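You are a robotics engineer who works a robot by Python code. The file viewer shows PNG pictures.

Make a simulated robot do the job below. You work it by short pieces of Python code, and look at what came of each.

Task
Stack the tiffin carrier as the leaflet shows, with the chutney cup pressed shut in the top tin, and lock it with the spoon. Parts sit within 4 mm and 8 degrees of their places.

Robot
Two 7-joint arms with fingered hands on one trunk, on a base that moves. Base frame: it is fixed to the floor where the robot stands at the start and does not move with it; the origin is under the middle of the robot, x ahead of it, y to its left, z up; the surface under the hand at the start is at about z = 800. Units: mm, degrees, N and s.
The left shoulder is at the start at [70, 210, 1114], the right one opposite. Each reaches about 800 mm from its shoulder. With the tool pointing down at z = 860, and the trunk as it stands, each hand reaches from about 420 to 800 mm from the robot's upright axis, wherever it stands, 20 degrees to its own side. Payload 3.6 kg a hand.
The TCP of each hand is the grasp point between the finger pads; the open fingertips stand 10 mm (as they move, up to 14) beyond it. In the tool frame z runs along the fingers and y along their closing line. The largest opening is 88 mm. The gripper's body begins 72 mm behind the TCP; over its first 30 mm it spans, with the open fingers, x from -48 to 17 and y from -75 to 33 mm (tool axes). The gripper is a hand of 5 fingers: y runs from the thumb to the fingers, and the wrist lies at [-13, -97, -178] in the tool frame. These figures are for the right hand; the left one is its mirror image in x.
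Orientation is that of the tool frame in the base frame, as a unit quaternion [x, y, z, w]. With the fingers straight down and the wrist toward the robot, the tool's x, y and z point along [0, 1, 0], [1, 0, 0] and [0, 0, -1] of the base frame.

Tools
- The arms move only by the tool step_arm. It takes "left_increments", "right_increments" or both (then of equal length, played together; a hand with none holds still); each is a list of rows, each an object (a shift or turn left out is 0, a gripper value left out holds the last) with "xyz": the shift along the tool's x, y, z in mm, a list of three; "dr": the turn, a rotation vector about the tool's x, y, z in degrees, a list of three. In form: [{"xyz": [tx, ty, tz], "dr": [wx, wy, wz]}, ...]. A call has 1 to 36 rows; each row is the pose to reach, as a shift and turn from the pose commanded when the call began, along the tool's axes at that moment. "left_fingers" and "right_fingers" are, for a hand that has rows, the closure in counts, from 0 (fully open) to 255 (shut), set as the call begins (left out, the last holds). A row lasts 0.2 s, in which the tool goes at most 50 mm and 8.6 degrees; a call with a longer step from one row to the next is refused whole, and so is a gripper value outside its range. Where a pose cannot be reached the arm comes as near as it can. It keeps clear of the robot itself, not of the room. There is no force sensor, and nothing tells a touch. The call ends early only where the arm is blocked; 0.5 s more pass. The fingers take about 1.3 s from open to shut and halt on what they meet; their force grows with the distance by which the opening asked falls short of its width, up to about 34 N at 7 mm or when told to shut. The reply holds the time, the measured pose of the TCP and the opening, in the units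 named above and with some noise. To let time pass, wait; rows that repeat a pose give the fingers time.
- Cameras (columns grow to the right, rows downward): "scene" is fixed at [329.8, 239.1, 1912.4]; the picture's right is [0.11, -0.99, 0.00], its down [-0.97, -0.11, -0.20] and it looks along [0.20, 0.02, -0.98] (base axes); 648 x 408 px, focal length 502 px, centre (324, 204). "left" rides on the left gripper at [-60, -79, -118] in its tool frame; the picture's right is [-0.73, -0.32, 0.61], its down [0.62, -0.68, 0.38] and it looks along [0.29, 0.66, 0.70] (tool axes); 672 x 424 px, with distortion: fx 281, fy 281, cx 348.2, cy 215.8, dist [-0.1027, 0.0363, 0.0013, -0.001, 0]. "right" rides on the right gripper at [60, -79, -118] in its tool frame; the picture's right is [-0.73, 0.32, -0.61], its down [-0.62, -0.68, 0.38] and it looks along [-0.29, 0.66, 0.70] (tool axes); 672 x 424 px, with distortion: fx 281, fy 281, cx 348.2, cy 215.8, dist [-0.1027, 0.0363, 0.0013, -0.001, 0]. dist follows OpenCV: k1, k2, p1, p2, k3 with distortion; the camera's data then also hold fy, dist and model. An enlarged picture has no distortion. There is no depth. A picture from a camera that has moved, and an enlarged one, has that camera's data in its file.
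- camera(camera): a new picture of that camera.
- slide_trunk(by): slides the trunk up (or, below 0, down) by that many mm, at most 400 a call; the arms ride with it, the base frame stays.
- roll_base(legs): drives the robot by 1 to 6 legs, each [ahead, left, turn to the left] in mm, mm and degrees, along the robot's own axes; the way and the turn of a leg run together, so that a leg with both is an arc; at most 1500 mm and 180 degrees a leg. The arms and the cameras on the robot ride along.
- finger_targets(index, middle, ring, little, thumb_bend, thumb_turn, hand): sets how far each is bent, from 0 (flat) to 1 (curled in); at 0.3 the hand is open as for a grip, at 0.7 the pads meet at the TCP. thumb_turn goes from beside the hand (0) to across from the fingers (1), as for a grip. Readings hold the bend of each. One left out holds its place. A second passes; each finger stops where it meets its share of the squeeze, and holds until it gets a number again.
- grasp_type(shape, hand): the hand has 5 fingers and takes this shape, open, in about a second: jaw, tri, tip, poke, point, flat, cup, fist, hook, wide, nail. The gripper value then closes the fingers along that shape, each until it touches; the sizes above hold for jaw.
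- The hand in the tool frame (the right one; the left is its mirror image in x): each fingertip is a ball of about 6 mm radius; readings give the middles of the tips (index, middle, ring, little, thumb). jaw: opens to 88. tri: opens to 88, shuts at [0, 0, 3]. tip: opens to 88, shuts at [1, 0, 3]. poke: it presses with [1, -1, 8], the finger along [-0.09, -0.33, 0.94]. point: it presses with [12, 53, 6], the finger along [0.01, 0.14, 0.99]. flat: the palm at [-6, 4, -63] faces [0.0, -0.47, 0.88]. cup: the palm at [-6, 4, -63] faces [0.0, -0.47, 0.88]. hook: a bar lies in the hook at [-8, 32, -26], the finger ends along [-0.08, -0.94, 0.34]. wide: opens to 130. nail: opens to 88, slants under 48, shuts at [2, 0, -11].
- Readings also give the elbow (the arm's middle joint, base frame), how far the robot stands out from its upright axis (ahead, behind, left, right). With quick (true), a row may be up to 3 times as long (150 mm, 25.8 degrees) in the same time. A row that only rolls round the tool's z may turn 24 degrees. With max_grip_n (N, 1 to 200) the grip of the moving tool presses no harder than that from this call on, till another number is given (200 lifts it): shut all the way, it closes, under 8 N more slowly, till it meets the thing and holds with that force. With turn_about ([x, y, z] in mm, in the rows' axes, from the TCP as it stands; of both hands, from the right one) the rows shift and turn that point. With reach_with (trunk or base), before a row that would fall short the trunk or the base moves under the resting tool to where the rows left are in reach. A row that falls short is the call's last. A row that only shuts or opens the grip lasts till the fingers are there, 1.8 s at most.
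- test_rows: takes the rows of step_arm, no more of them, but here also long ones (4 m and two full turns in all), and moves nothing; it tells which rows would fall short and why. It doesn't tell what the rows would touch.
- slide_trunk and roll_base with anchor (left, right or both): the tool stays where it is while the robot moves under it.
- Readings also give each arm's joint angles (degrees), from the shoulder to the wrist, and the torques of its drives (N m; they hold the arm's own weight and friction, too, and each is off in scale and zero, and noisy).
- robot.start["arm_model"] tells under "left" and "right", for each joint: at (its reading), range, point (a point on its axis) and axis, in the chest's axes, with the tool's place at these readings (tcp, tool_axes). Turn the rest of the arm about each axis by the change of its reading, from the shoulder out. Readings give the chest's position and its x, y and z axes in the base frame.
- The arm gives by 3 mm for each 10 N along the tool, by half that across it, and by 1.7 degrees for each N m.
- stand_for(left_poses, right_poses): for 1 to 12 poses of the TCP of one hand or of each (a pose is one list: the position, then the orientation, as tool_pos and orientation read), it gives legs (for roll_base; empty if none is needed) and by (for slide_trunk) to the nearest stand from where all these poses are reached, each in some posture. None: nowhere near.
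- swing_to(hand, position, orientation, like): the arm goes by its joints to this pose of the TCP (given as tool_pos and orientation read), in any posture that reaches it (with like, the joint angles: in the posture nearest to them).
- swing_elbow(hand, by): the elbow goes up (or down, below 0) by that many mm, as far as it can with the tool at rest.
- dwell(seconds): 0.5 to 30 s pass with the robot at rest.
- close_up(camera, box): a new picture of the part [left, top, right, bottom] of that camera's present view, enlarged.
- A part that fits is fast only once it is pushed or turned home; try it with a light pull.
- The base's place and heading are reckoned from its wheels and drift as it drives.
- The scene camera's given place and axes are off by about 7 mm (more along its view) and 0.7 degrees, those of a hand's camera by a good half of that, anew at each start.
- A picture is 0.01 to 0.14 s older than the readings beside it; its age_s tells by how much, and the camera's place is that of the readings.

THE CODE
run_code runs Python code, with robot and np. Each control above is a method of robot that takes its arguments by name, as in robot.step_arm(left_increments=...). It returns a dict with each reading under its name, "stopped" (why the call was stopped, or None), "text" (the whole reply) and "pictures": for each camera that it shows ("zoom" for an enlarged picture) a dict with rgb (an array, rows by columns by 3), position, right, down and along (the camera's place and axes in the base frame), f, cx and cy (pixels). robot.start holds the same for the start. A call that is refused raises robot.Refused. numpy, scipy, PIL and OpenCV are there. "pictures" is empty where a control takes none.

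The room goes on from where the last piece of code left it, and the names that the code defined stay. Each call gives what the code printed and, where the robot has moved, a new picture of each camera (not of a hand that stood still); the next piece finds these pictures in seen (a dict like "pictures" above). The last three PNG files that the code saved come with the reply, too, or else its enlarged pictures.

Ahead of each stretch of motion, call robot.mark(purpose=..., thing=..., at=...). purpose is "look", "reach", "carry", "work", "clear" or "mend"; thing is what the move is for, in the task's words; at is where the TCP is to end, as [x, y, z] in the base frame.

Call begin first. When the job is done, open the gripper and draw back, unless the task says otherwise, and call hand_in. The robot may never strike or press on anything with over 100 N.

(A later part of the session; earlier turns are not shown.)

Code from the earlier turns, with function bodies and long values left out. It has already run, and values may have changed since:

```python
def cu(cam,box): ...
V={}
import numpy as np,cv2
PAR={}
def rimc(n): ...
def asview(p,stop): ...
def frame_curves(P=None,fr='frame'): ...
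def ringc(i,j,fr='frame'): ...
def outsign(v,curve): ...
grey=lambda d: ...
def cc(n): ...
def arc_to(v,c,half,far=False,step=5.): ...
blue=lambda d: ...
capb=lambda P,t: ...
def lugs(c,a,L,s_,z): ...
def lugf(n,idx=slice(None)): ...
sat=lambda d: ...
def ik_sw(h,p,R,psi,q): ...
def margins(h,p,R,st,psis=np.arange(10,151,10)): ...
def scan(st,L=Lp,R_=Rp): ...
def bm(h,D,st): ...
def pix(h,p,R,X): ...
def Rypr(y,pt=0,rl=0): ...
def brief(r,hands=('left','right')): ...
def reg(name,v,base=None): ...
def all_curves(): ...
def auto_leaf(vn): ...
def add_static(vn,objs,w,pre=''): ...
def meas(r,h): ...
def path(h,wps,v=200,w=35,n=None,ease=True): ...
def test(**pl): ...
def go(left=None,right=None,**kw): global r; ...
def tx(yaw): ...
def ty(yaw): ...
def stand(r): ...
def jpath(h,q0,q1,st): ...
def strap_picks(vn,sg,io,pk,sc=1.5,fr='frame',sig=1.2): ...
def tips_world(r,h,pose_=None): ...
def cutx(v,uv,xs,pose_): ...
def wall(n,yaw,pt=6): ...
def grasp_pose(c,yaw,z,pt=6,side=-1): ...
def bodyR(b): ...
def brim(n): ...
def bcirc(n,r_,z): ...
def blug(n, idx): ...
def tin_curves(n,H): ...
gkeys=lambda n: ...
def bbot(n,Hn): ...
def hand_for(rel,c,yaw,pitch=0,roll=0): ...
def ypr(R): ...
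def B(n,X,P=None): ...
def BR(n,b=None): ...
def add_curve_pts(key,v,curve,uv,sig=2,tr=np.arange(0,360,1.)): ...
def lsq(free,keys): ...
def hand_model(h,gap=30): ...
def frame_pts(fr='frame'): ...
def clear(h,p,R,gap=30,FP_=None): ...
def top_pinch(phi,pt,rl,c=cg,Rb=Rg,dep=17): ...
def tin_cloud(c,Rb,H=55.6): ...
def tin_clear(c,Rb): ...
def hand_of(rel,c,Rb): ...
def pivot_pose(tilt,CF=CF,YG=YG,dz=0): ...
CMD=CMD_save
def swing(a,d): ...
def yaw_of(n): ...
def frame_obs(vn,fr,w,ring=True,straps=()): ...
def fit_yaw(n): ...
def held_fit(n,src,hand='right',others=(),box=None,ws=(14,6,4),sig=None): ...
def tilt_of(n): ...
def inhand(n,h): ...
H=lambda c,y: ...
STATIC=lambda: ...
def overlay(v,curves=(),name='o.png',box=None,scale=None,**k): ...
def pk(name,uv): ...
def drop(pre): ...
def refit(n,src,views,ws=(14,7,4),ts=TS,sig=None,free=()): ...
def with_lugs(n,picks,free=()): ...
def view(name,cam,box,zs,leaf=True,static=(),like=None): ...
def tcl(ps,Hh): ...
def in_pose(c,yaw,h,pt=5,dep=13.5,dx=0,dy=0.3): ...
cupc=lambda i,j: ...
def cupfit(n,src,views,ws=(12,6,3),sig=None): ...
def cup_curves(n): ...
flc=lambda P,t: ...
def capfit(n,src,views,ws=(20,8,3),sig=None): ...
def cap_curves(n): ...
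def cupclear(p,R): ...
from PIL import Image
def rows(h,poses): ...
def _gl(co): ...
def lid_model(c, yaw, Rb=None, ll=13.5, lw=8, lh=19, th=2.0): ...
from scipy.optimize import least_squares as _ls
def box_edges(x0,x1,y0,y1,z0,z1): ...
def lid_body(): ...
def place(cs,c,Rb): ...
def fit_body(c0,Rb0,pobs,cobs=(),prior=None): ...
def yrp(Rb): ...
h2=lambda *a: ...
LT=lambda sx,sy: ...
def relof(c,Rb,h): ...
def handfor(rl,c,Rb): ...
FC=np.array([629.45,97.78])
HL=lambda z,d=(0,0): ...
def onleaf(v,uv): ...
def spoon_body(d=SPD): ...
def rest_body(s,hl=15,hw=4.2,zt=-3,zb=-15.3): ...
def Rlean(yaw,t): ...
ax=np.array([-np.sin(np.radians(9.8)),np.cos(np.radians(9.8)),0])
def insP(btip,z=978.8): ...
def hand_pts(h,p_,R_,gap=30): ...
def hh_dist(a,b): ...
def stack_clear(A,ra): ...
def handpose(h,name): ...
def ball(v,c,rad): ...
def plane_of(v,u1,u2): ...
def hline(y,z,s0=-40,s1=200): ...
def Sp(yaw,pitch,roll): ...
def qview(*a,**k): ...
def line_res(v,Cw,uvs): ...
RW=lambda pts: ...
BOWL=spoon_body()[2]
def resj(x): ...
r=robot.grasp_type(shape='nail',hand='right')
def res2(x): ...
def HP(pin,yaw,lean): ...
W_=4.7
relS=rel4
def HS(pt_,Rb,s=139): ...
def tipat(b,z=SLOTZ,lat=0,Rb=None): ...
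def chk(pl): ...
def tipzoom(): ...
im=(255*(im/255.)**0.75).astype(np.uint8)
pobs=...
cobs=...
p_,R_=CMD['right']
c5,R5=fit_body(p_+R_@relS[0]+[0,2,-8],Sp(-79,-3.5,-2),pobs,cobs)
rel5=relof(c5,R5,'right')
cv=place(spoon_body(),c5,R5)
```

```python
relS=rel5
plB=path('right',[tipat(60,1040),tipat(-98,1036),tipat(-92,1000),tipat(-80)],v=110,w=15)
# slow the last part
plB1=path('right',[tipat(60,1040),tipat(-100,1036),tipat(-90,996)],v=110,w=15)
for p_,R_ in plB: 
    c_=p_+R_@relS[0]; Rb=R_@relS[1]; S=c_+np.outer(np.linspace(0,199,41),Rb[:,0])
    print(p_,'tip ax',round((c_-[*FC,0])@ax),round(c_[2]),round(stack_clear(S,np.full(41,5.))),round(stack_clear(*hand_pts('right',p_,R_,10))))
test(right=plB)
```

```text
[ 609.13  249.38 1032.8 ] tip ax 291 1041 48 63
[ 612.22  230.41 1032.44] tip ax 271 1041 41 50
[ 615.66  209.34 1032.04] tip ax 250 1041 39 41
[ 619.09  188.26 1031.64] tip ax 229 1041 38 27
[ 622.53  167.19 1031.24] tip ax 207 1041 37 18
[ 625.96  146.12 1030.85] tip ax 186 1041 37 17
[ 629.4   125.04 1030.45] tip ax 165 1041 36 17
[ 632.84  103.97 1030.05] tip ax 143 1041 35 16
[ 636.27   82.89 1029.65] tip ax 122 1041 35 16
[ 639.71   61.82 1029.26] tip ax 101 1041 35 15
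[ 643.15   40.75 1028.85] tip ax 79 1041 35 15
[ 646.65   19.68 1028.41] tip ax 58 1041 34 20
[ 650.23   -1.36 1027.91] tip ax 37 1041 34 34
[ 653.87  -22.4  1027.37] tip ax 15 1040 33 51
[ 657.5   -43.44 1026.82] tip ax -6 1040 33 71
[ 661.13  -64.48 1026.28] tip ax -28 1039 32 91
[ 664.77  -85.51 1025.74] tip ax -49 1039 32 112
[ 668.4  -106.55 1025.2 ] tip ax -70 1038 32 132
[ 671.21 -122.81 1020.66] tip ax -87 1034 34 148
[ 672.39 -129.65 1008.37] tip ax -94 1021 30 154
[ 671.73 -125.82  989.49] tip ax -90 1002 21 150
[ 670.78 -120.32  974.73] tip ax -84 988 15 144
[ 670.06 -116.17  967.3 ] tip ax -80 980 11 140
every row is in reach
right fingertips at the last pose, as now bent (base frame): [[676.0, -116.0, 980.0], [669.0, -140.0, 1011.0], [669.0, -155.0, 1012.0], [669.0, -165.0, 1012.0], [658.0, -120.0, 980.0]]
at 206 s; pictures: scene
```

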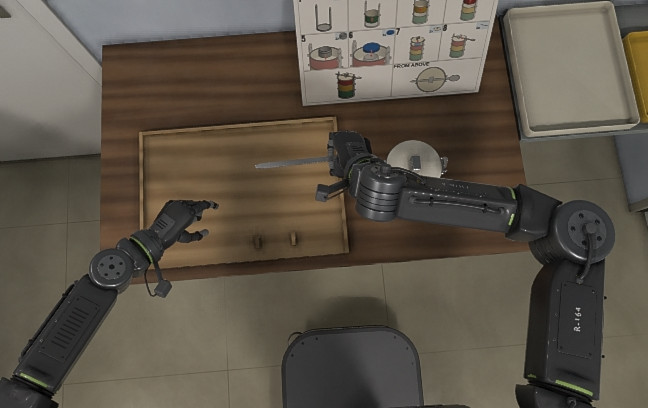

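```python
go(right=plB+[plB[-1]]*2)
p_,R_=CMD['right']; cP=p_+R_@relS[0]; RPd=R_@relS[1]
qview('r91','right',[20,20,672,340],2.6)
qview('l91','left',[290,0,620,200],3.2)
fcv=[x for x in frame_curves(fr='frame2')]
cv=place(spoon_body(),cP,RPd)+fcv
V['r91a']=asview(cu('right',[50,95,180,180]),'r91')
V['l91a']=asview(cu('left',[475,20,585,100]),'l91')
V['s91']=asview(cu('scene',[425,125,533,193]),'s0')
overlay(V['r91a'],cv,'a.png',[0,0,672,424],2); overlay(V['l91a'],cv,'b.png',[0,0,672,424],2); overlay(V['s91'],cv,'c.png',[0,0,648,408],2)
```

```text
t 211.3 stopped None
right [670.1, -117.2, 968.3] ypr [ 6.54 -0.71 19.46] gap 5.9 q [74.2, 75.3, -84.0, 100.4, 79.0, -39.9, 37.8] 
   tq [7.97, 3.4, 5.5, -0.8, -0.25, 0.65, 0.29] tips [[3.6, 6.7, -10.9], [-6.9, -2.6, -47.8], [-21.0, -4.3, -54.5], [-30.3, -4.9, -58.2], [3.1, -10.4, -12.5]] bend [0.75, 0.99, 1.0, 1.0, 0.5, 1.0]
robot [68.0, 121.8, 9.6] chest [72.6, 123.5, 1203.1]
   err right [ 0.04 -1.03  1.  ] [-0.03  0.   -0.16]
leaf r91 79
leaf r91 81
r91 [ 0.28  0.33  0.14  0.05 -0.03 -0.02]
leaf_r91 n162 0.05
leaf l91 111
leaf l91 118
l91 [-0.09  0.35  0.2   0.02 -0.03 -0.03]
leaf_l91 n236 0.06
at 211 s; pictures: scene, right, a.png, b.png, c.png
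```

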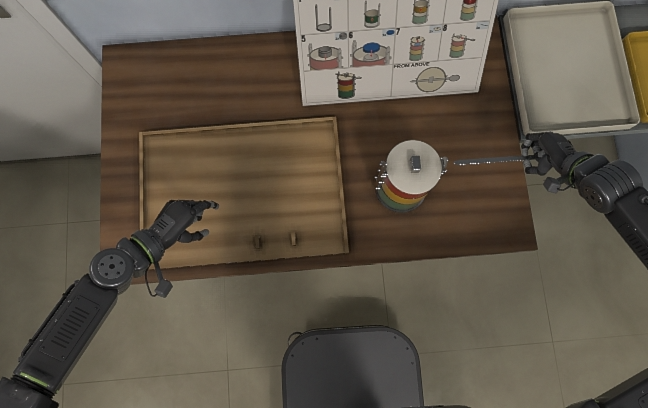

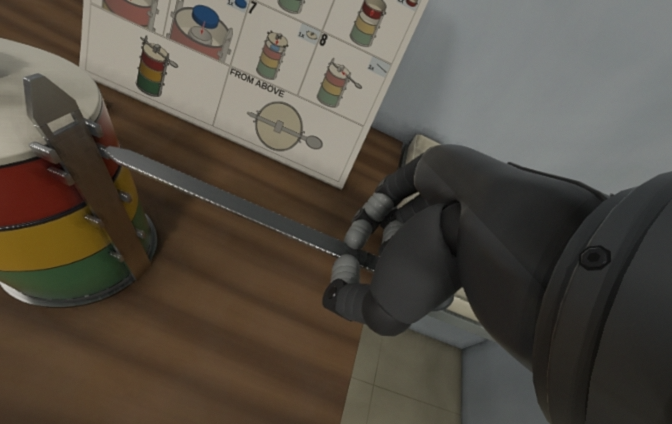

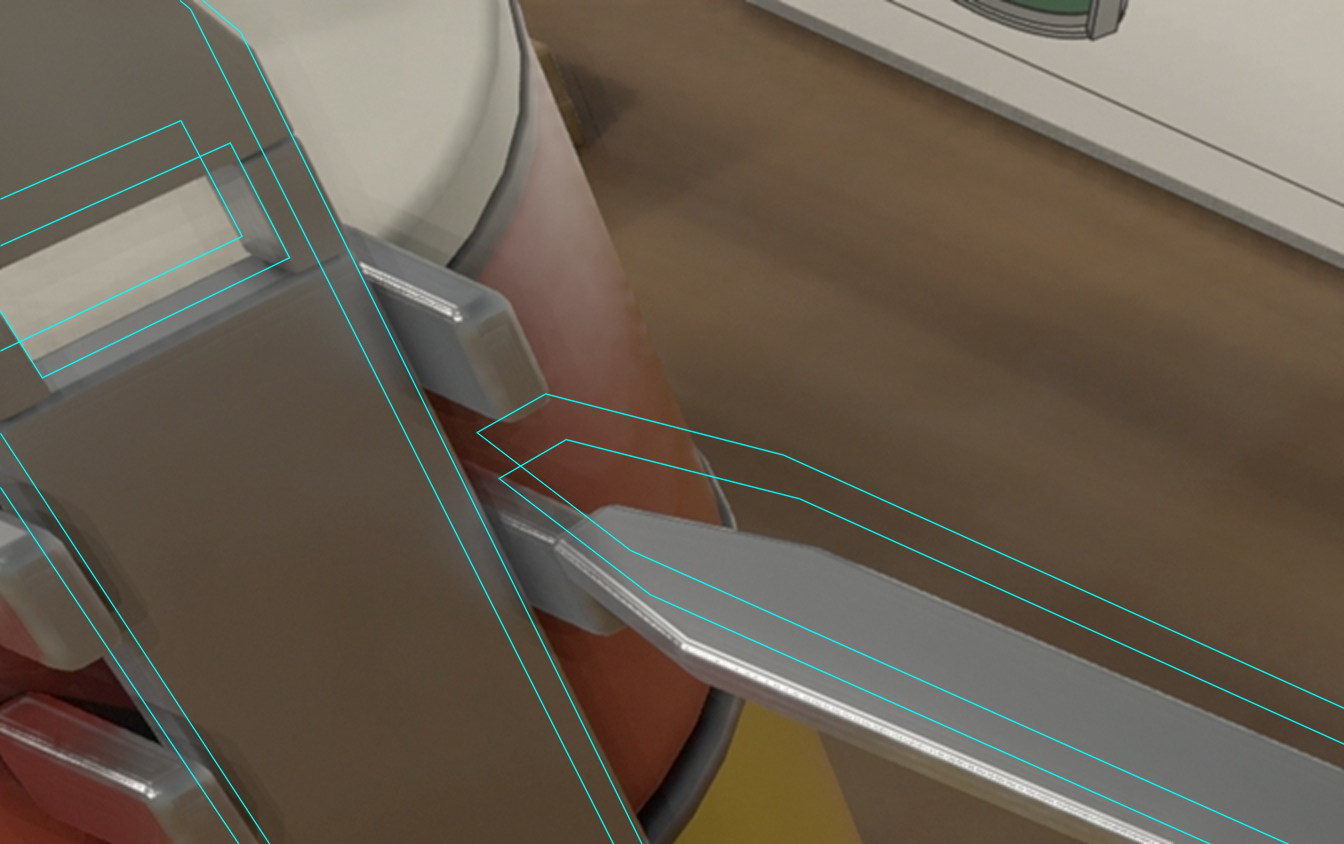

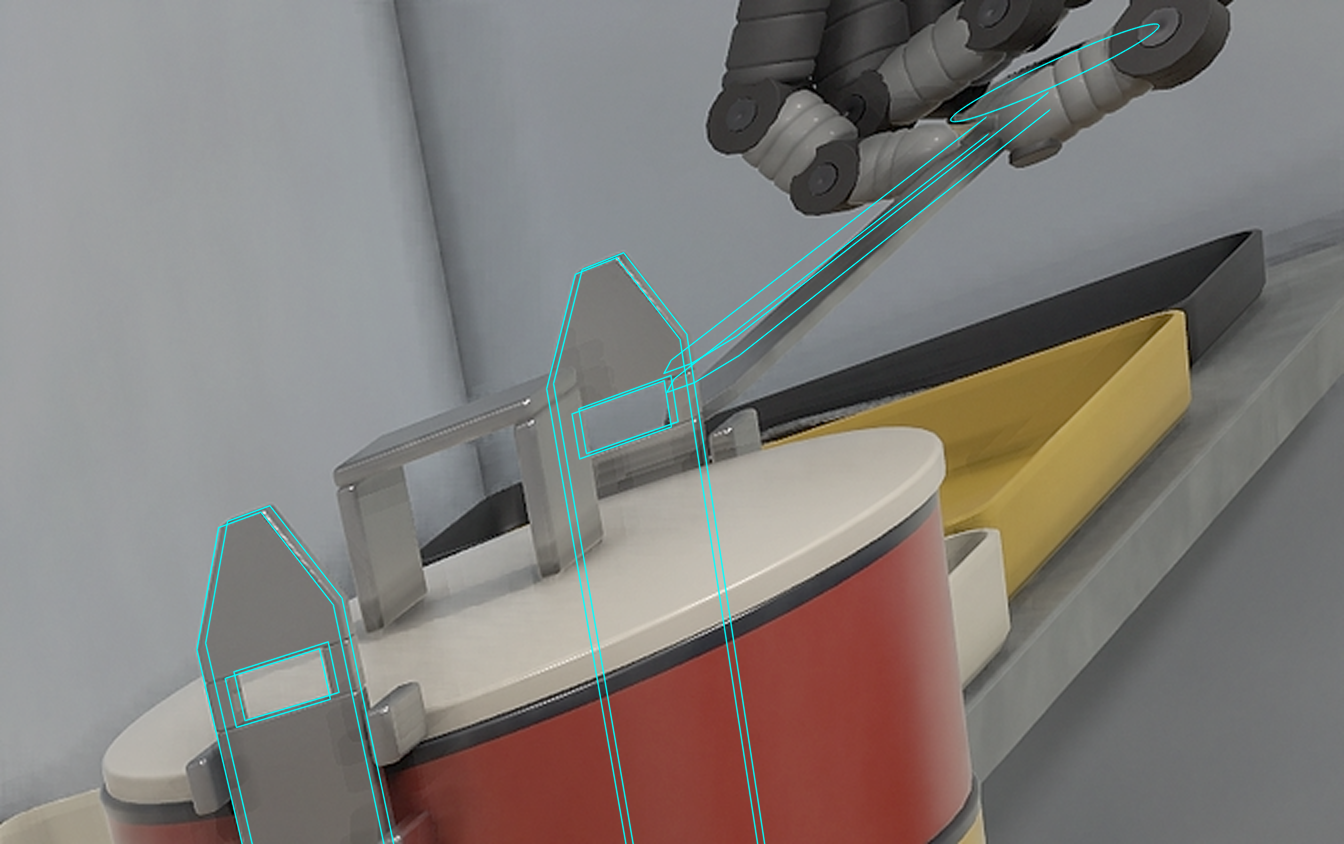

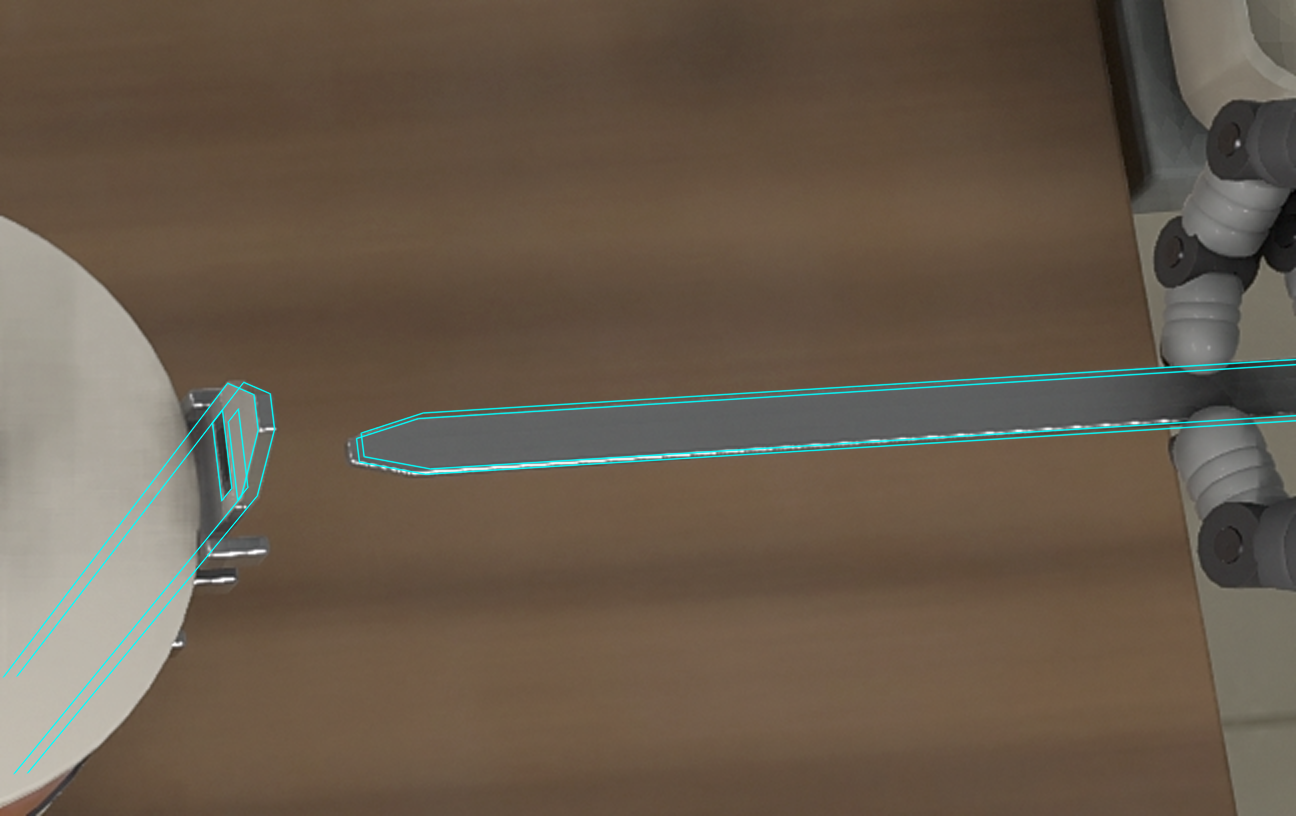

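```python
lat_=np.array([ax[1],-ax[0],0])
def FW(pts): # frame coords (lateral forward, axial left, z) -> base
    pts=np.array(pts,float); f2=PAR['frame2']; return np.c_[f2[0]+pts[:,0]*lat_[0]+pts[:,1]*ax[0],f2[1]+pts[:,0]*lat_[1]+pts[:,1]*ax[1],pts[:,2]]
def toF(X): f2=PAR['frame2']; d=np.asarray(X)-[f2[0],f2[1],0]; return np.array([d@lat_,d@ax,d[2]])
def tie(stop,obs,pr=1.0):
    n0=PAR['n_'+stop].copy()
    def f(x):
        PAR['n_'+stop]=n0+np.r_[x,0,0,0]; o=[]
        for v,C,u in obs: o+=line_res(V[v],C,u)
        return np.r_[o,x/pr*0.2]
    s=_ls(f,np.zeros(3)+1e-3,loss='soft_l1',f_scale=0.3); f(s.x); print('tie',stop,s.x,np.round(s.fun,2))
tie('r91',[('r91a',FW([[-9,-59.7,982.2],[9,-59.7,982.2]]),h2((0,268),(205,175))),('r91a',FW([[-9,-57.3,975.2],[9,-57.3,975.2]]),h2((35,360),(250,252))),
           ('r91a',FW([[9.75,-59.7,930],[9.75,-59.7,986]]),h2((297,137),(345,230),(645,830))),('r91a',FW([[-6.63,-59.7,970],[-6.63,-59.7,986]]),h2((2,315),(45,380))),
           ('r91a',FW([[6.63,-57.3,970],[6.63,-57.3,986]]),h2((207,178),(240,243)))])
V['r91b']=asview(cu('right',[260,190,460,340]),'r91')
pobs=[('r91a',(0,0,0),h2(582,522)),('s91',(0,0,-0.7),h2(348,451)),('r91a',(10.8,W_,0),h2(818,547))]
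cobs=[('r91a',hline(W_,-0.1,0,80),h2((1000,625),(1344,768))),('r91a',hline(-W_,-2.9,0,80),h2((900,768),(1090,843))),
      ('s91',hline(W_,-0.3,0,150),h2((415,417),(1170,367))),('s91',hline(-W_,-2.5,0,150),h2((415,477),(1175,425))),
      ('l91a',hline(W_,-0.1,0,170),h2((705,356),(890,200))),('l91a',hline(-W_,-2.9,0,170),h2((715,400),(850,282),(1005,150)))]
c6,R6=fit_body(cP-[0,0,6],Sp(-80,-2.5,0),pobs,cobs)
print(c6,yrp(R6),'tip mid',toF(c6+R6@[0,0,-1.5]),'pinch',toF(c6+R6@[139,0,-1.5]))
cv=place(spoon_body(),c6,R6)+fcv
overlay(V['r91a'],cv,'a.png',[0,0,672,424],2); overlay(V['r91b'],cv,'b.png',[0,0,672,424],2)
V['l91b']=asview(cu('left',[525,15,585,55]),'l91'); overlay(V['l91b'],cv,'c.png',[0,0,672,424],2)
```

```text
tie r91 [0.07 0.45 0.31] [ 0.02  0.    0.16 -0.19  0.04  0.21  0.54 -0.03  0.12 -0.49 -0.58  0.01  0.09  0.06]
res [-0.68 -1.14  0.64  0.21  1.22 -0.37  0.7   0.48  0.62  0.3  -0.43 -0.02 -0.27 -0.19 -2.01 -0.2  -2.36 -1.3   0.57]
[643.71  18.92 974.3 ] [-80.38  -2.22  -0.08] tip mid [  0.64 -80.17 972.81] pinch [   0.21 -219.06  978.19]
at 211 s; pictures: a.png, b.png, c.png
```

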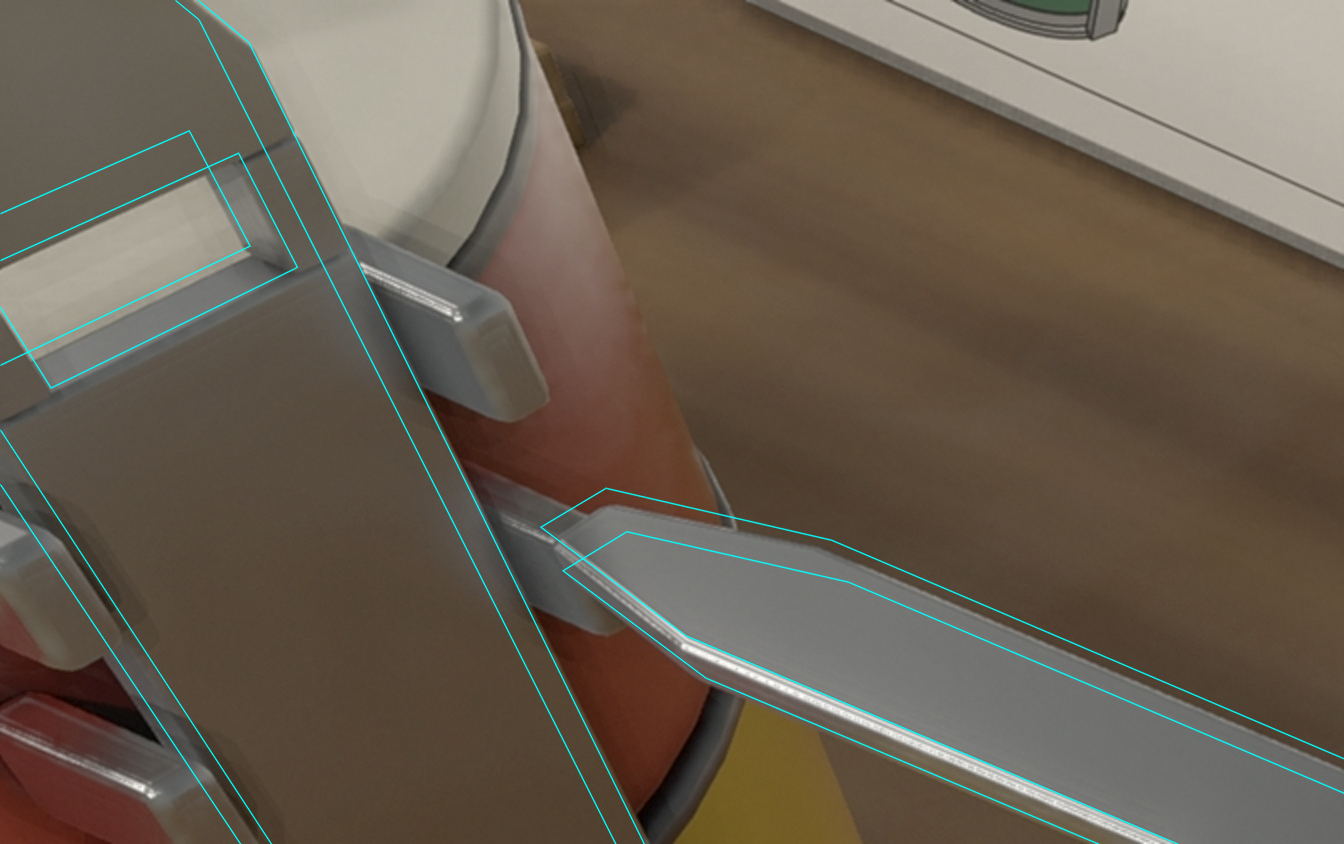

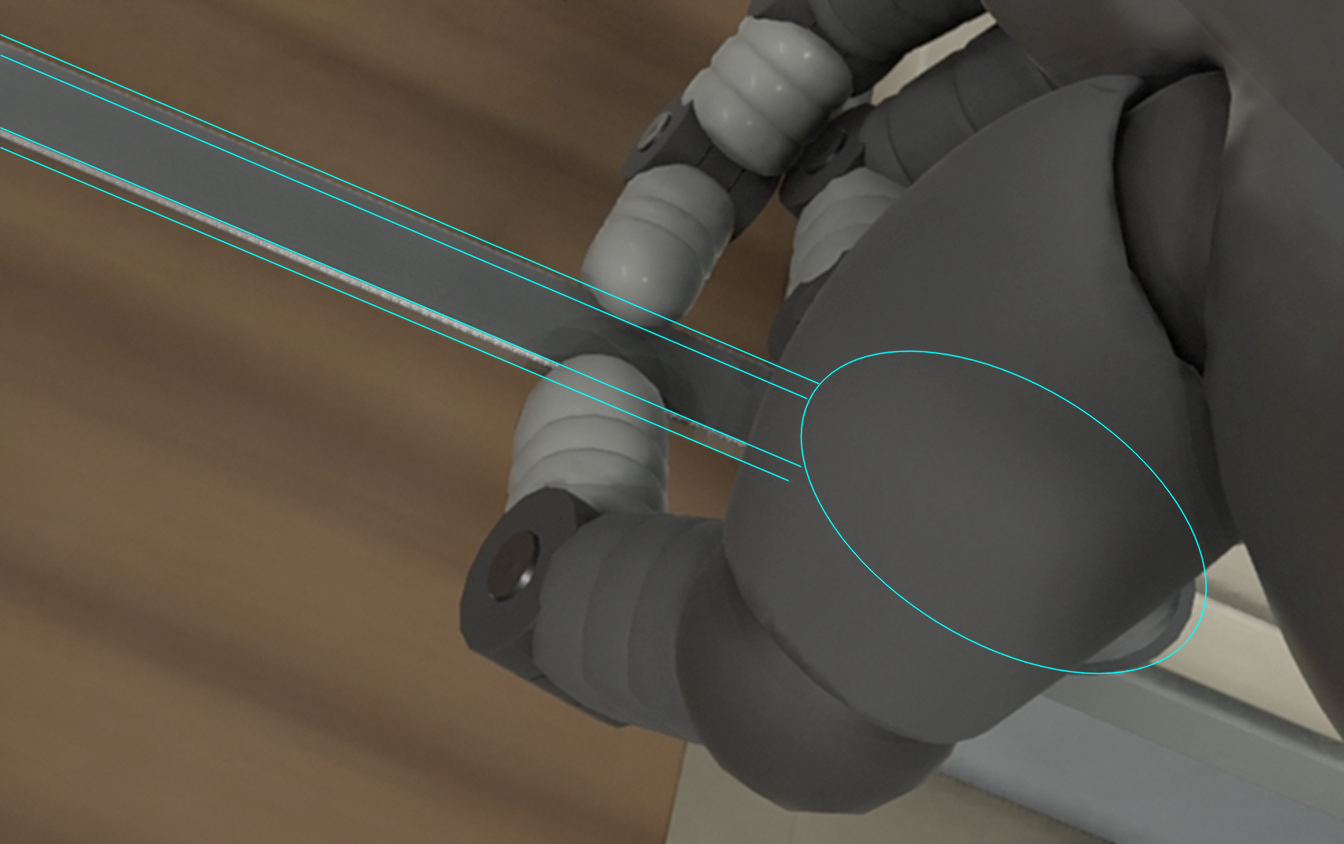

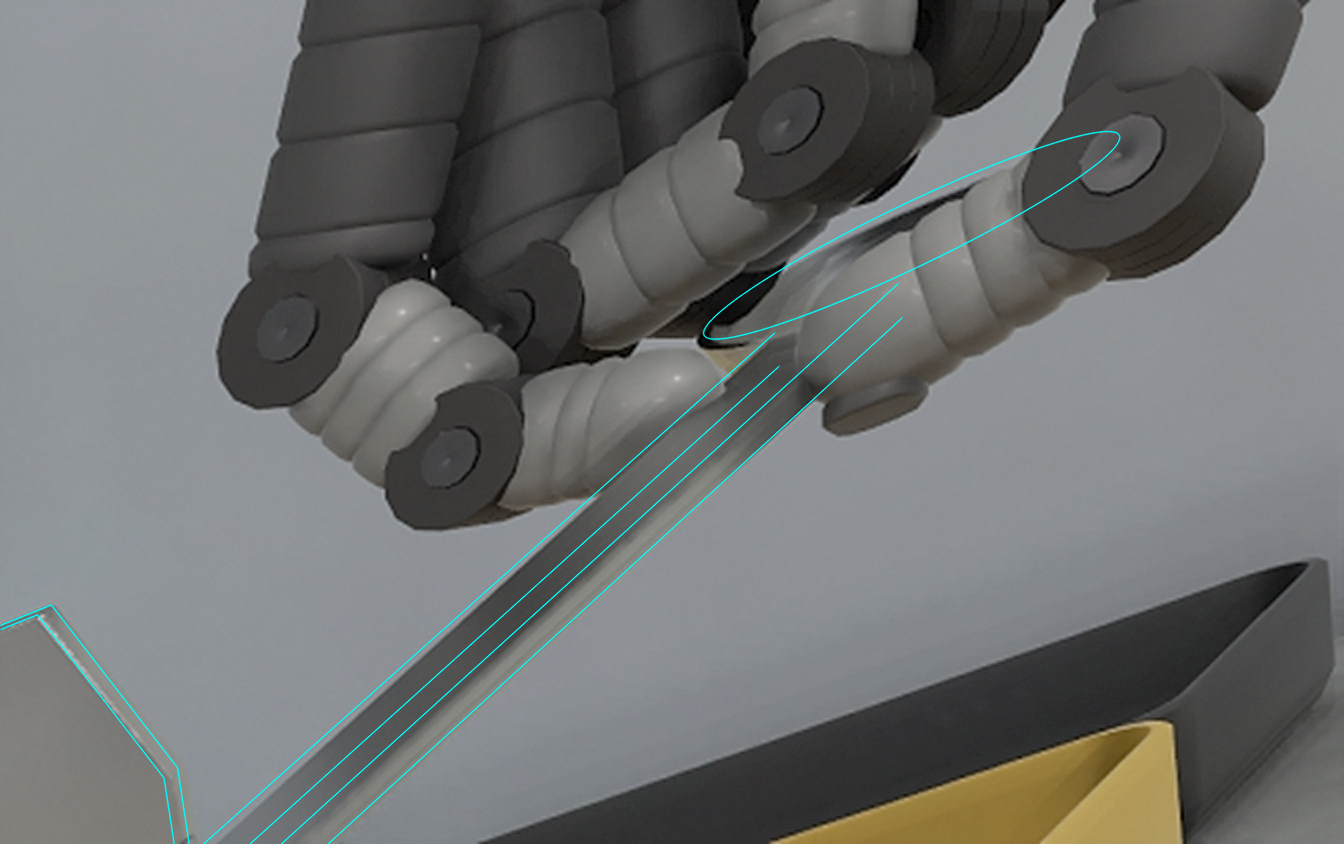

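```python
relS=relof(c6-[0,0,0.4],R6,'right')
FC=PAR['frame2'][:2].copy()
robot.mark(purpose='work',thing='slide the spoon through the straps and the lid loop',at=[float(x) for x in tipat(68)[0]])
go(right=path('right',[tipat(-72,979.2),tipat(-64,979.2)],v=15,w=4))
def look(n,rbox=None,lbox=(475,20,585,100)):
    global cP,RPd,cv
    p_,R_=CMD['right']; cP=p_+R_@relS[0]; RPd=R_@relS[1]
    qview('r%d'%n,'right',[20,20,672,340],2.6,like='r91')
    cv=place(spoon_body(),cP,RPd)+fcv
    V['r%da'%n]=asview(cu('right',list(rbox or (60,105,190,190))),'r%d'%n)
    V['l%da'%n]=asview(cu('left',list(lbox)),'l91')
    V['s%d'%n]=asview(cu('scene',[365,125,473,193]),'s0')
    overlay(V['r%da'%n],cv,'a.png',[0,0,672,424],2); overlay(V['l%da'%n],cv,'b.png',[0,0,672,424],2); overlay(V['s%d'%n],cv,'c.png',[0,0,648,408],2)
look(92,(55,100,175,180),(505,30,575,75))
```

```text
t 213.3 stopped None
right [665.9, -100.9, 969.6] ypr [ 6.48 -0.66 21.61] gap 5.9 q [76.5, 74.7, -86.9, 101.7, 79.1, -38.5, 40.6] 
   tq [7.98, 2.89, 6.0, -0.29, -0.08, 0.58, 0.15] tips [[3.6, 6.7, -10.9], [-6.9, -2.6, -47.8], [-21.0, -4.3, -54.5], [-30.3, -4.9, -58.2], [3.1, -10.4, -12.5]] bend [0.75, 0.99, 1.0, 1.0, 0.5, 1.0]
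robot [68.0, 121.8, 9.6] chest [72.5, 123.6, 1202.9]
   err right [-1.16 -0.93  0.82] [-0.1   0.01 -0.37]
leaf r92 86
leaf r92 89
r92 [-0.08  0.14  0.03  0.01 -0.01 -0.01]
leaf_r92 n178 0.06
at 213 s; pictures: scene, right, a.png, b.png, c.png
```

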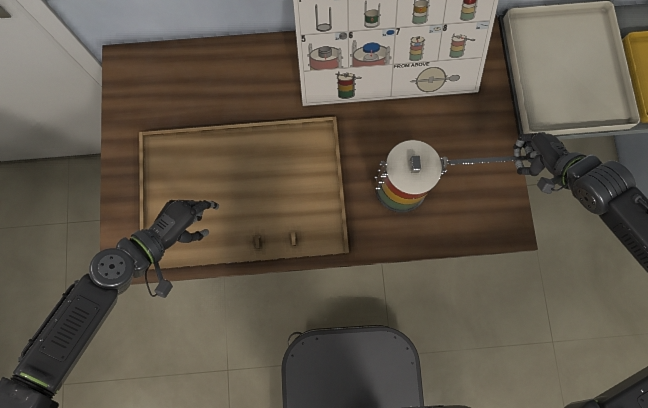

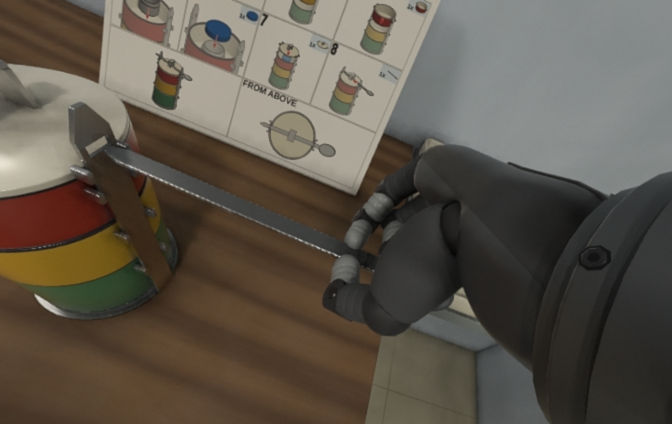

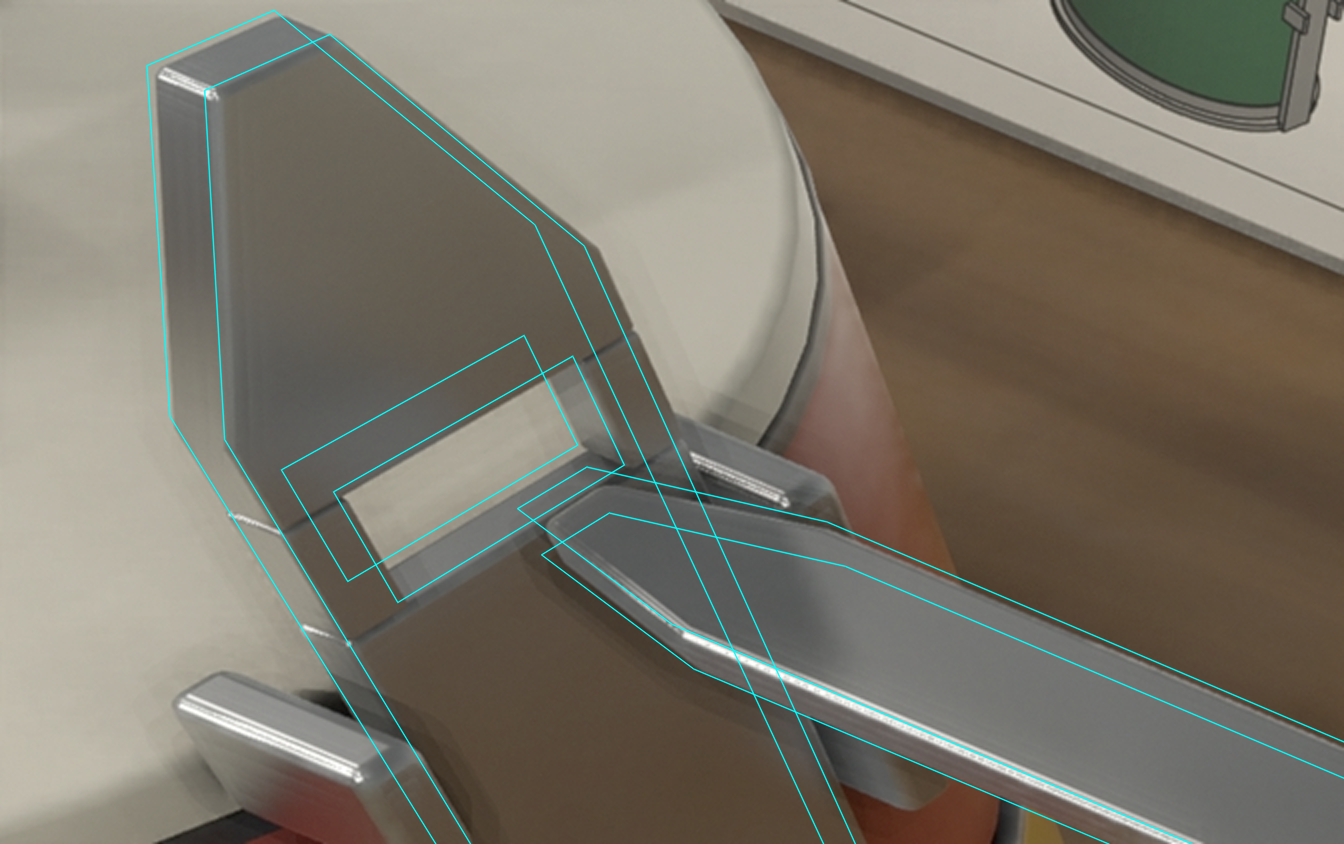

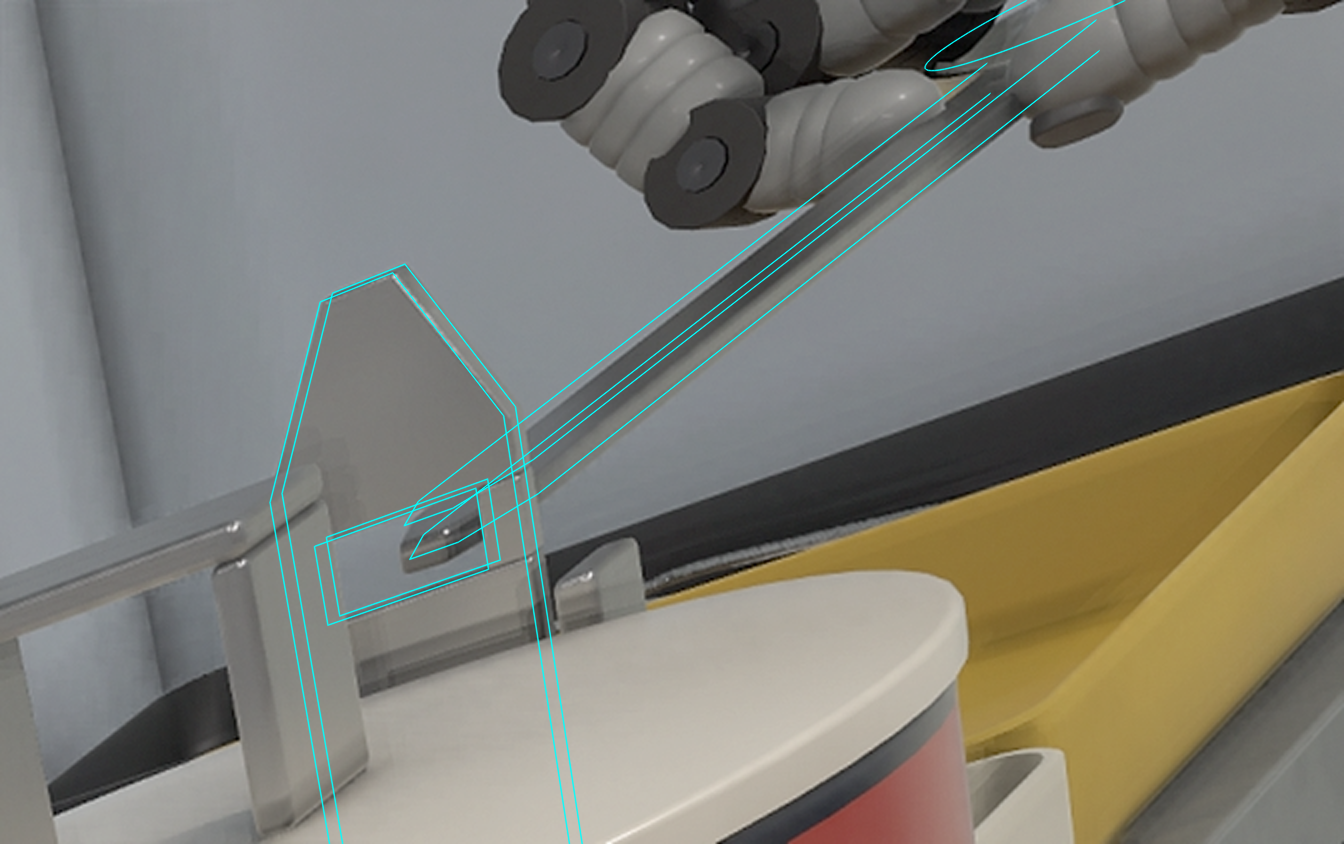

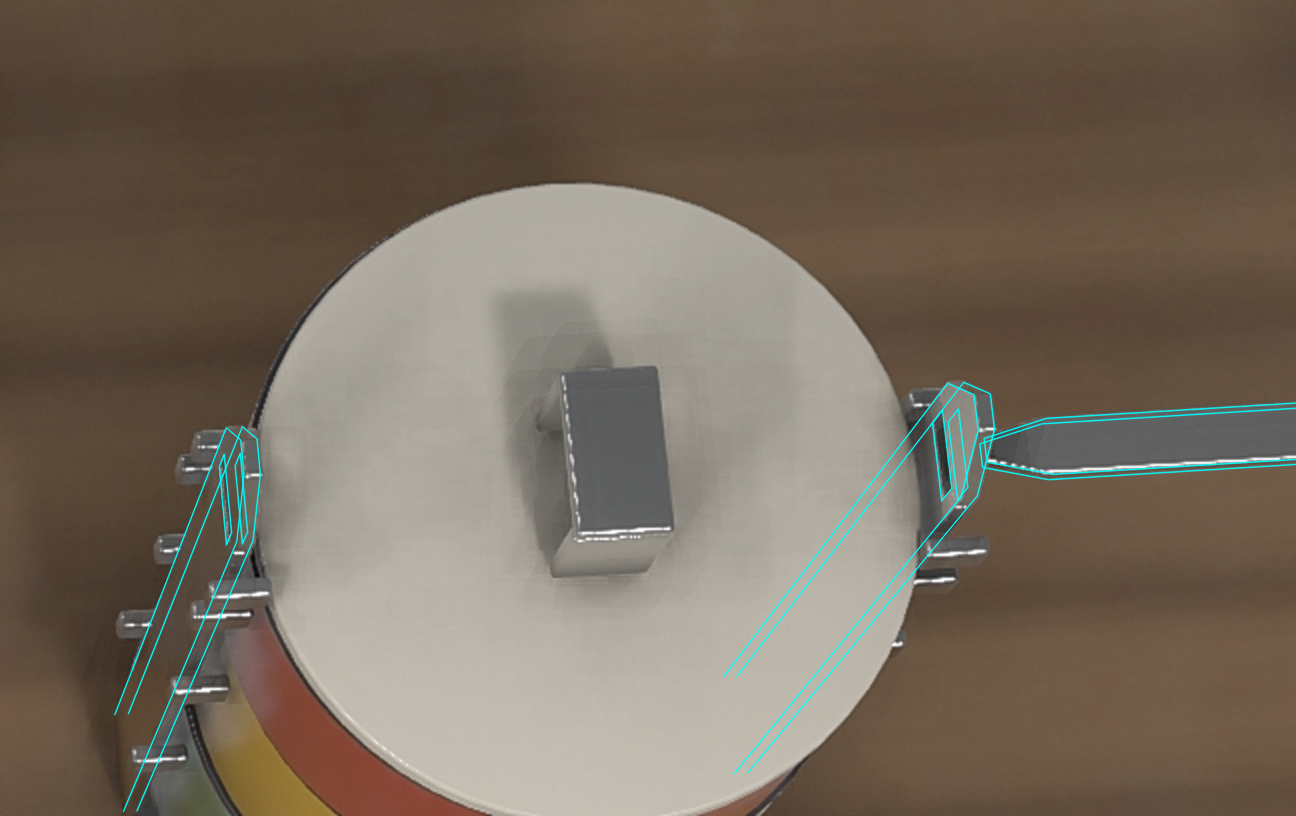

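```python
import inspect
print(CMD['right'])
print(tipat(-64,979.2))
```

```text
(array([667.06, -99.97, 968.78]), array([[-0.12,  0.99, -0.03],
       [ 0.92,  0.12,  0.37],
       [ 0.37,  0.01, -0.93]]))
(array([667.06, -99.97, 968.78]), array([[-0.12,  0.99, -0.03],
       [ 0.92,  0.12,  0.37],
       [ 0.37,  0.01, -0.93]]))
at 213 s; pictures: none, as the robot has not moved
```

```python
look(93)
print(r['text'][:1500])
```

```text
leaf r93 86
leaf r93 89
r93 [-0.08  0.15  0.03  0.01 -0.01 -0.01]
leaf_r93 n178 0.06
time: 213.3
left_tool_pos: [479.9, 478.9, 975.5]
left_orientation: [0.808, 0.52, -0.01, 0.277]
left_finger_gap: 43.4
left_shape: tip
left_bend: [0.5, 0.93, 0.95, 0.96, 0.5, 1.0]
left_fingertips: [[0.7, 26.4, 2.5], [7.0, -3.6, -39.9], [21.3, -6.5, -45.8], [29.7, -6.8, -51.7], [-0.8, -28.7, 2.1]]
left_joint angles: [65.7, 88.4, -88.5, 112.6, 155.5, -19.8, -63.8]
left_joint torques: [6.18, 4.75, 4.79, 0.75, 0.23, 0.12, 0.05]
left_elbow: [84.5, 648.9, 1188.7]
right_tool_pos: [665.9, -100.9, 969.6]
right_orientation: [0.653, 0.733, 0.129, -0.136]
right_finger_gap: 5.9
right_shape: nail
right_bend: [0.75, 0.99, 1.0, 1.0, 0.5, 1.0]
right_fingertips: [[3.6, 6.7, -10.9], [-6.9, -2.6, -47.8], [-21.0, -4.3, -54.5], [-30.3, -4.9, -58.2], [3.1, -10.4, -12.5]]
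right_joint angles: [76.5, 74.7, -86.9, 101.7, 79.1, -38.5, 40.6]
right_joint torques: [7.98, 2.89, 6.0, -0.29, -0.08, 0.58, 0.15]
right_elbow: [328.5, -340.7, 1178.0]
right joints allow a turn about the tool's z of: [110.0, -80.0]
trunk travel left (down, up): [-738.0, 202.0]
robot x, y, heading: [68.0, 121.8, 9.6]
stands out: [594.0, 267.0, 578.0, 562.0]
chest position: [72.5, 123.6, 1202.9]
chest axes: [[0.9856, 0.1689, -0.002], [-0.1689, 0.9856, -0.0001], [0.002, 0.0004, 1.0]]
at 213 s; pictures: a.png, b.png, c.png
```

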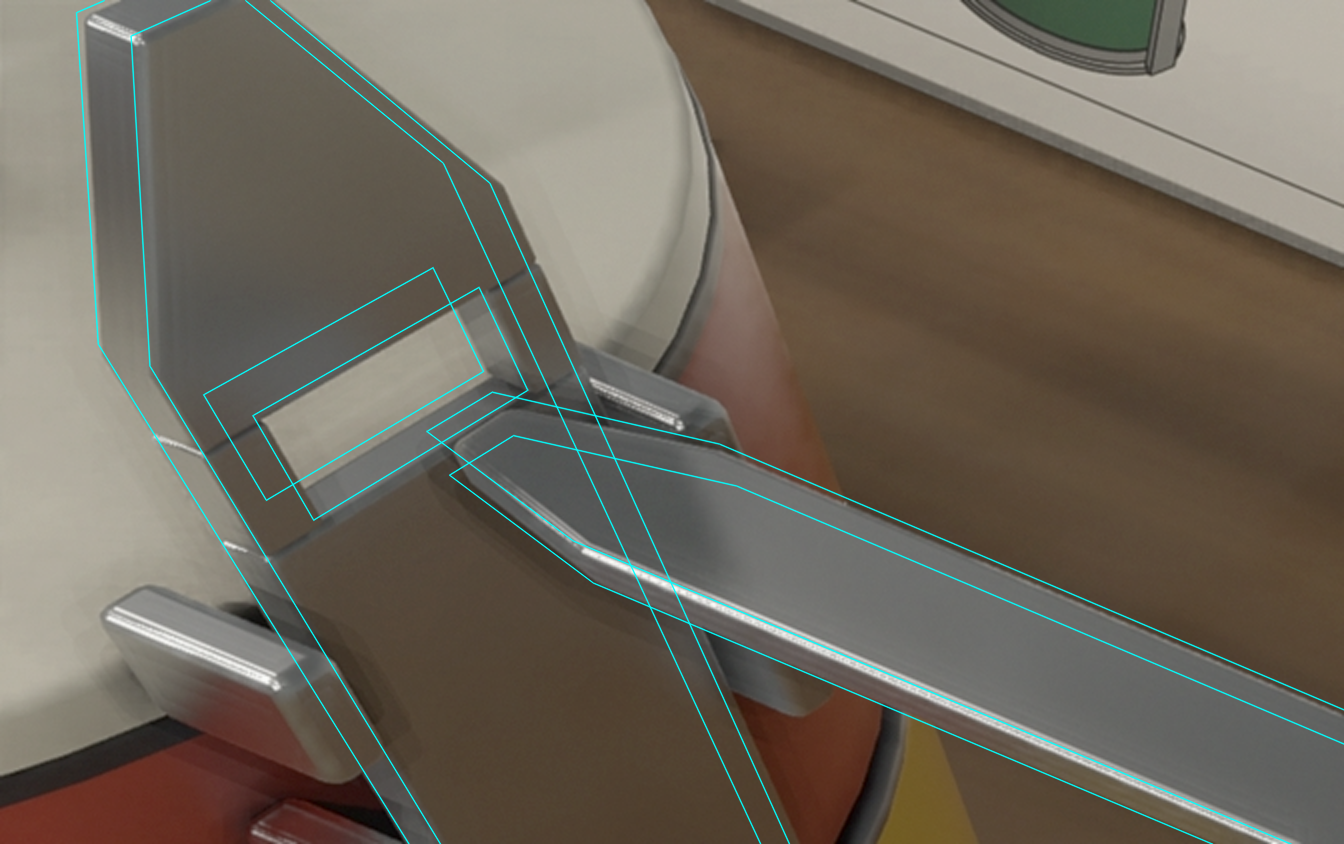

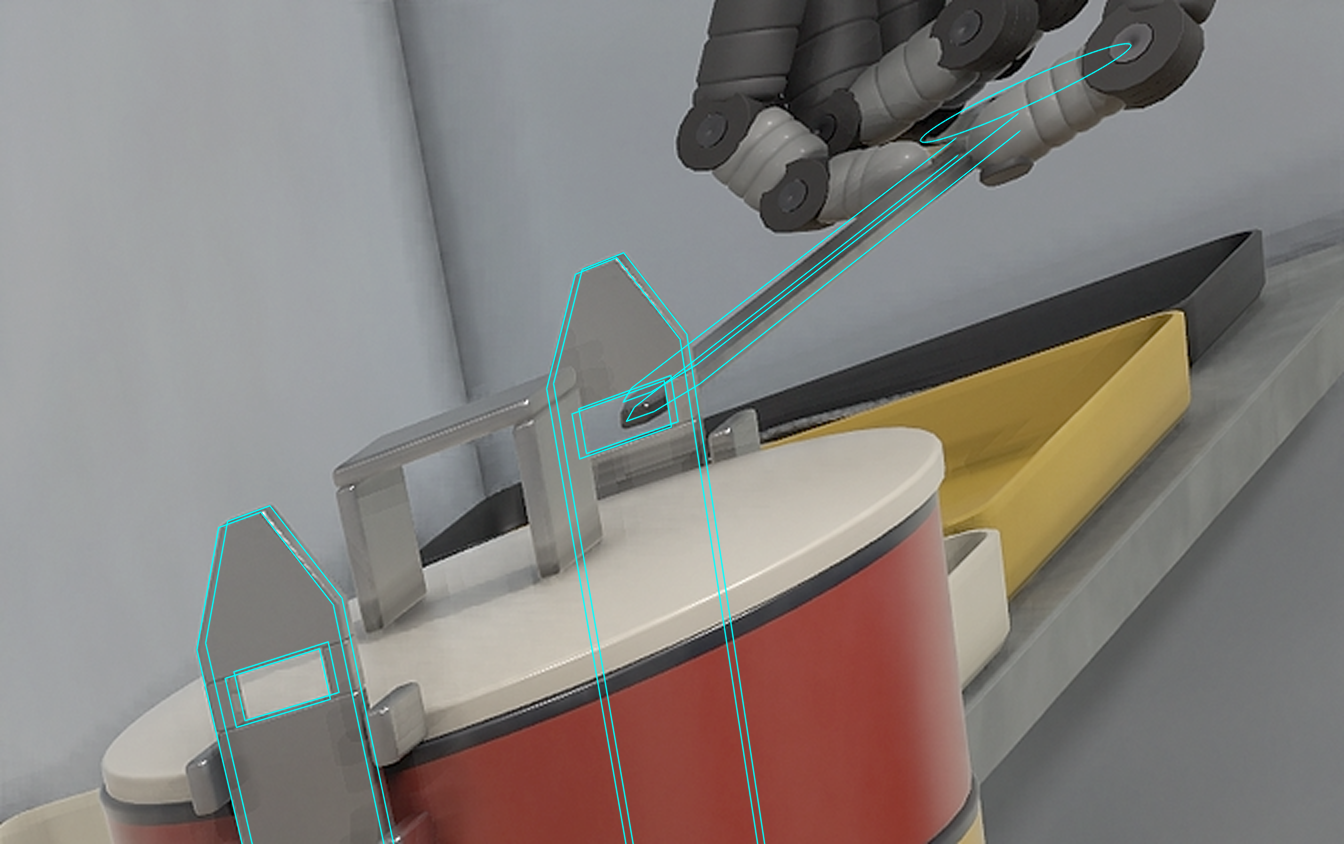

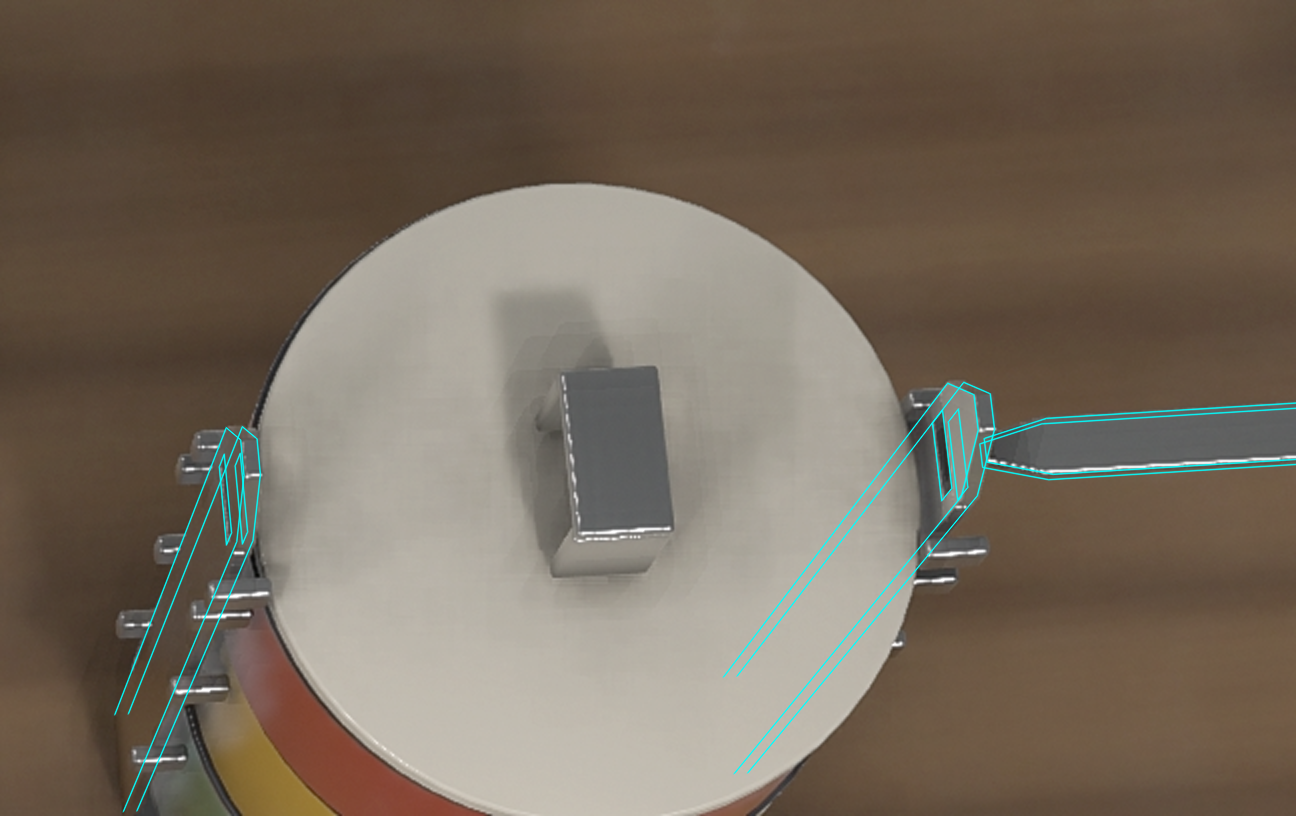

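```python
robot.mark(purpose='work',thing='spoon',at=[float(x) for x in tipat(67,979.5)[0]])
go(right=path('right',[tipat(-62,980.0),tipat(-25,980.0)],v=30))
look(94)
```

```text
t 215.5 stopped None
right [659.4, -63.2, 970.3] ypr [ 6.48 -0.66 21.61] gap 6.1 q [76.1, 71.7, -86.3, 105.8, 70.7, -40.7, 51.3] 
   tq [7.31, 2.57, 5.54, -0.01, -0.36, 0.58, 0.27] tips [[3.6, 6.7, -10.9], [-6.9, -2.6, -47.8], [-21.0, -4.3, -54.5], [-30.3, -4.9, -58.2], [4.3, -10.9, -12.2]] bend [0.75, 0.99, 1.0, 1.0, 0.5, 1.0]
robot [68.0, 121.8, 9.6] chest [72.5, 123.7, 1202.9]
   err right [-1.02 -1.66  0.72] [-0.1   0.01 -0.37]
leaf r94 93
leaf r94 97
r94 [ 0.13  0.63 -0.2   0.08  0.01  0.04]
leaf_r94 n194 0.05
at 215 s; pictures: scene, right, a.png, b.png, c.png
```

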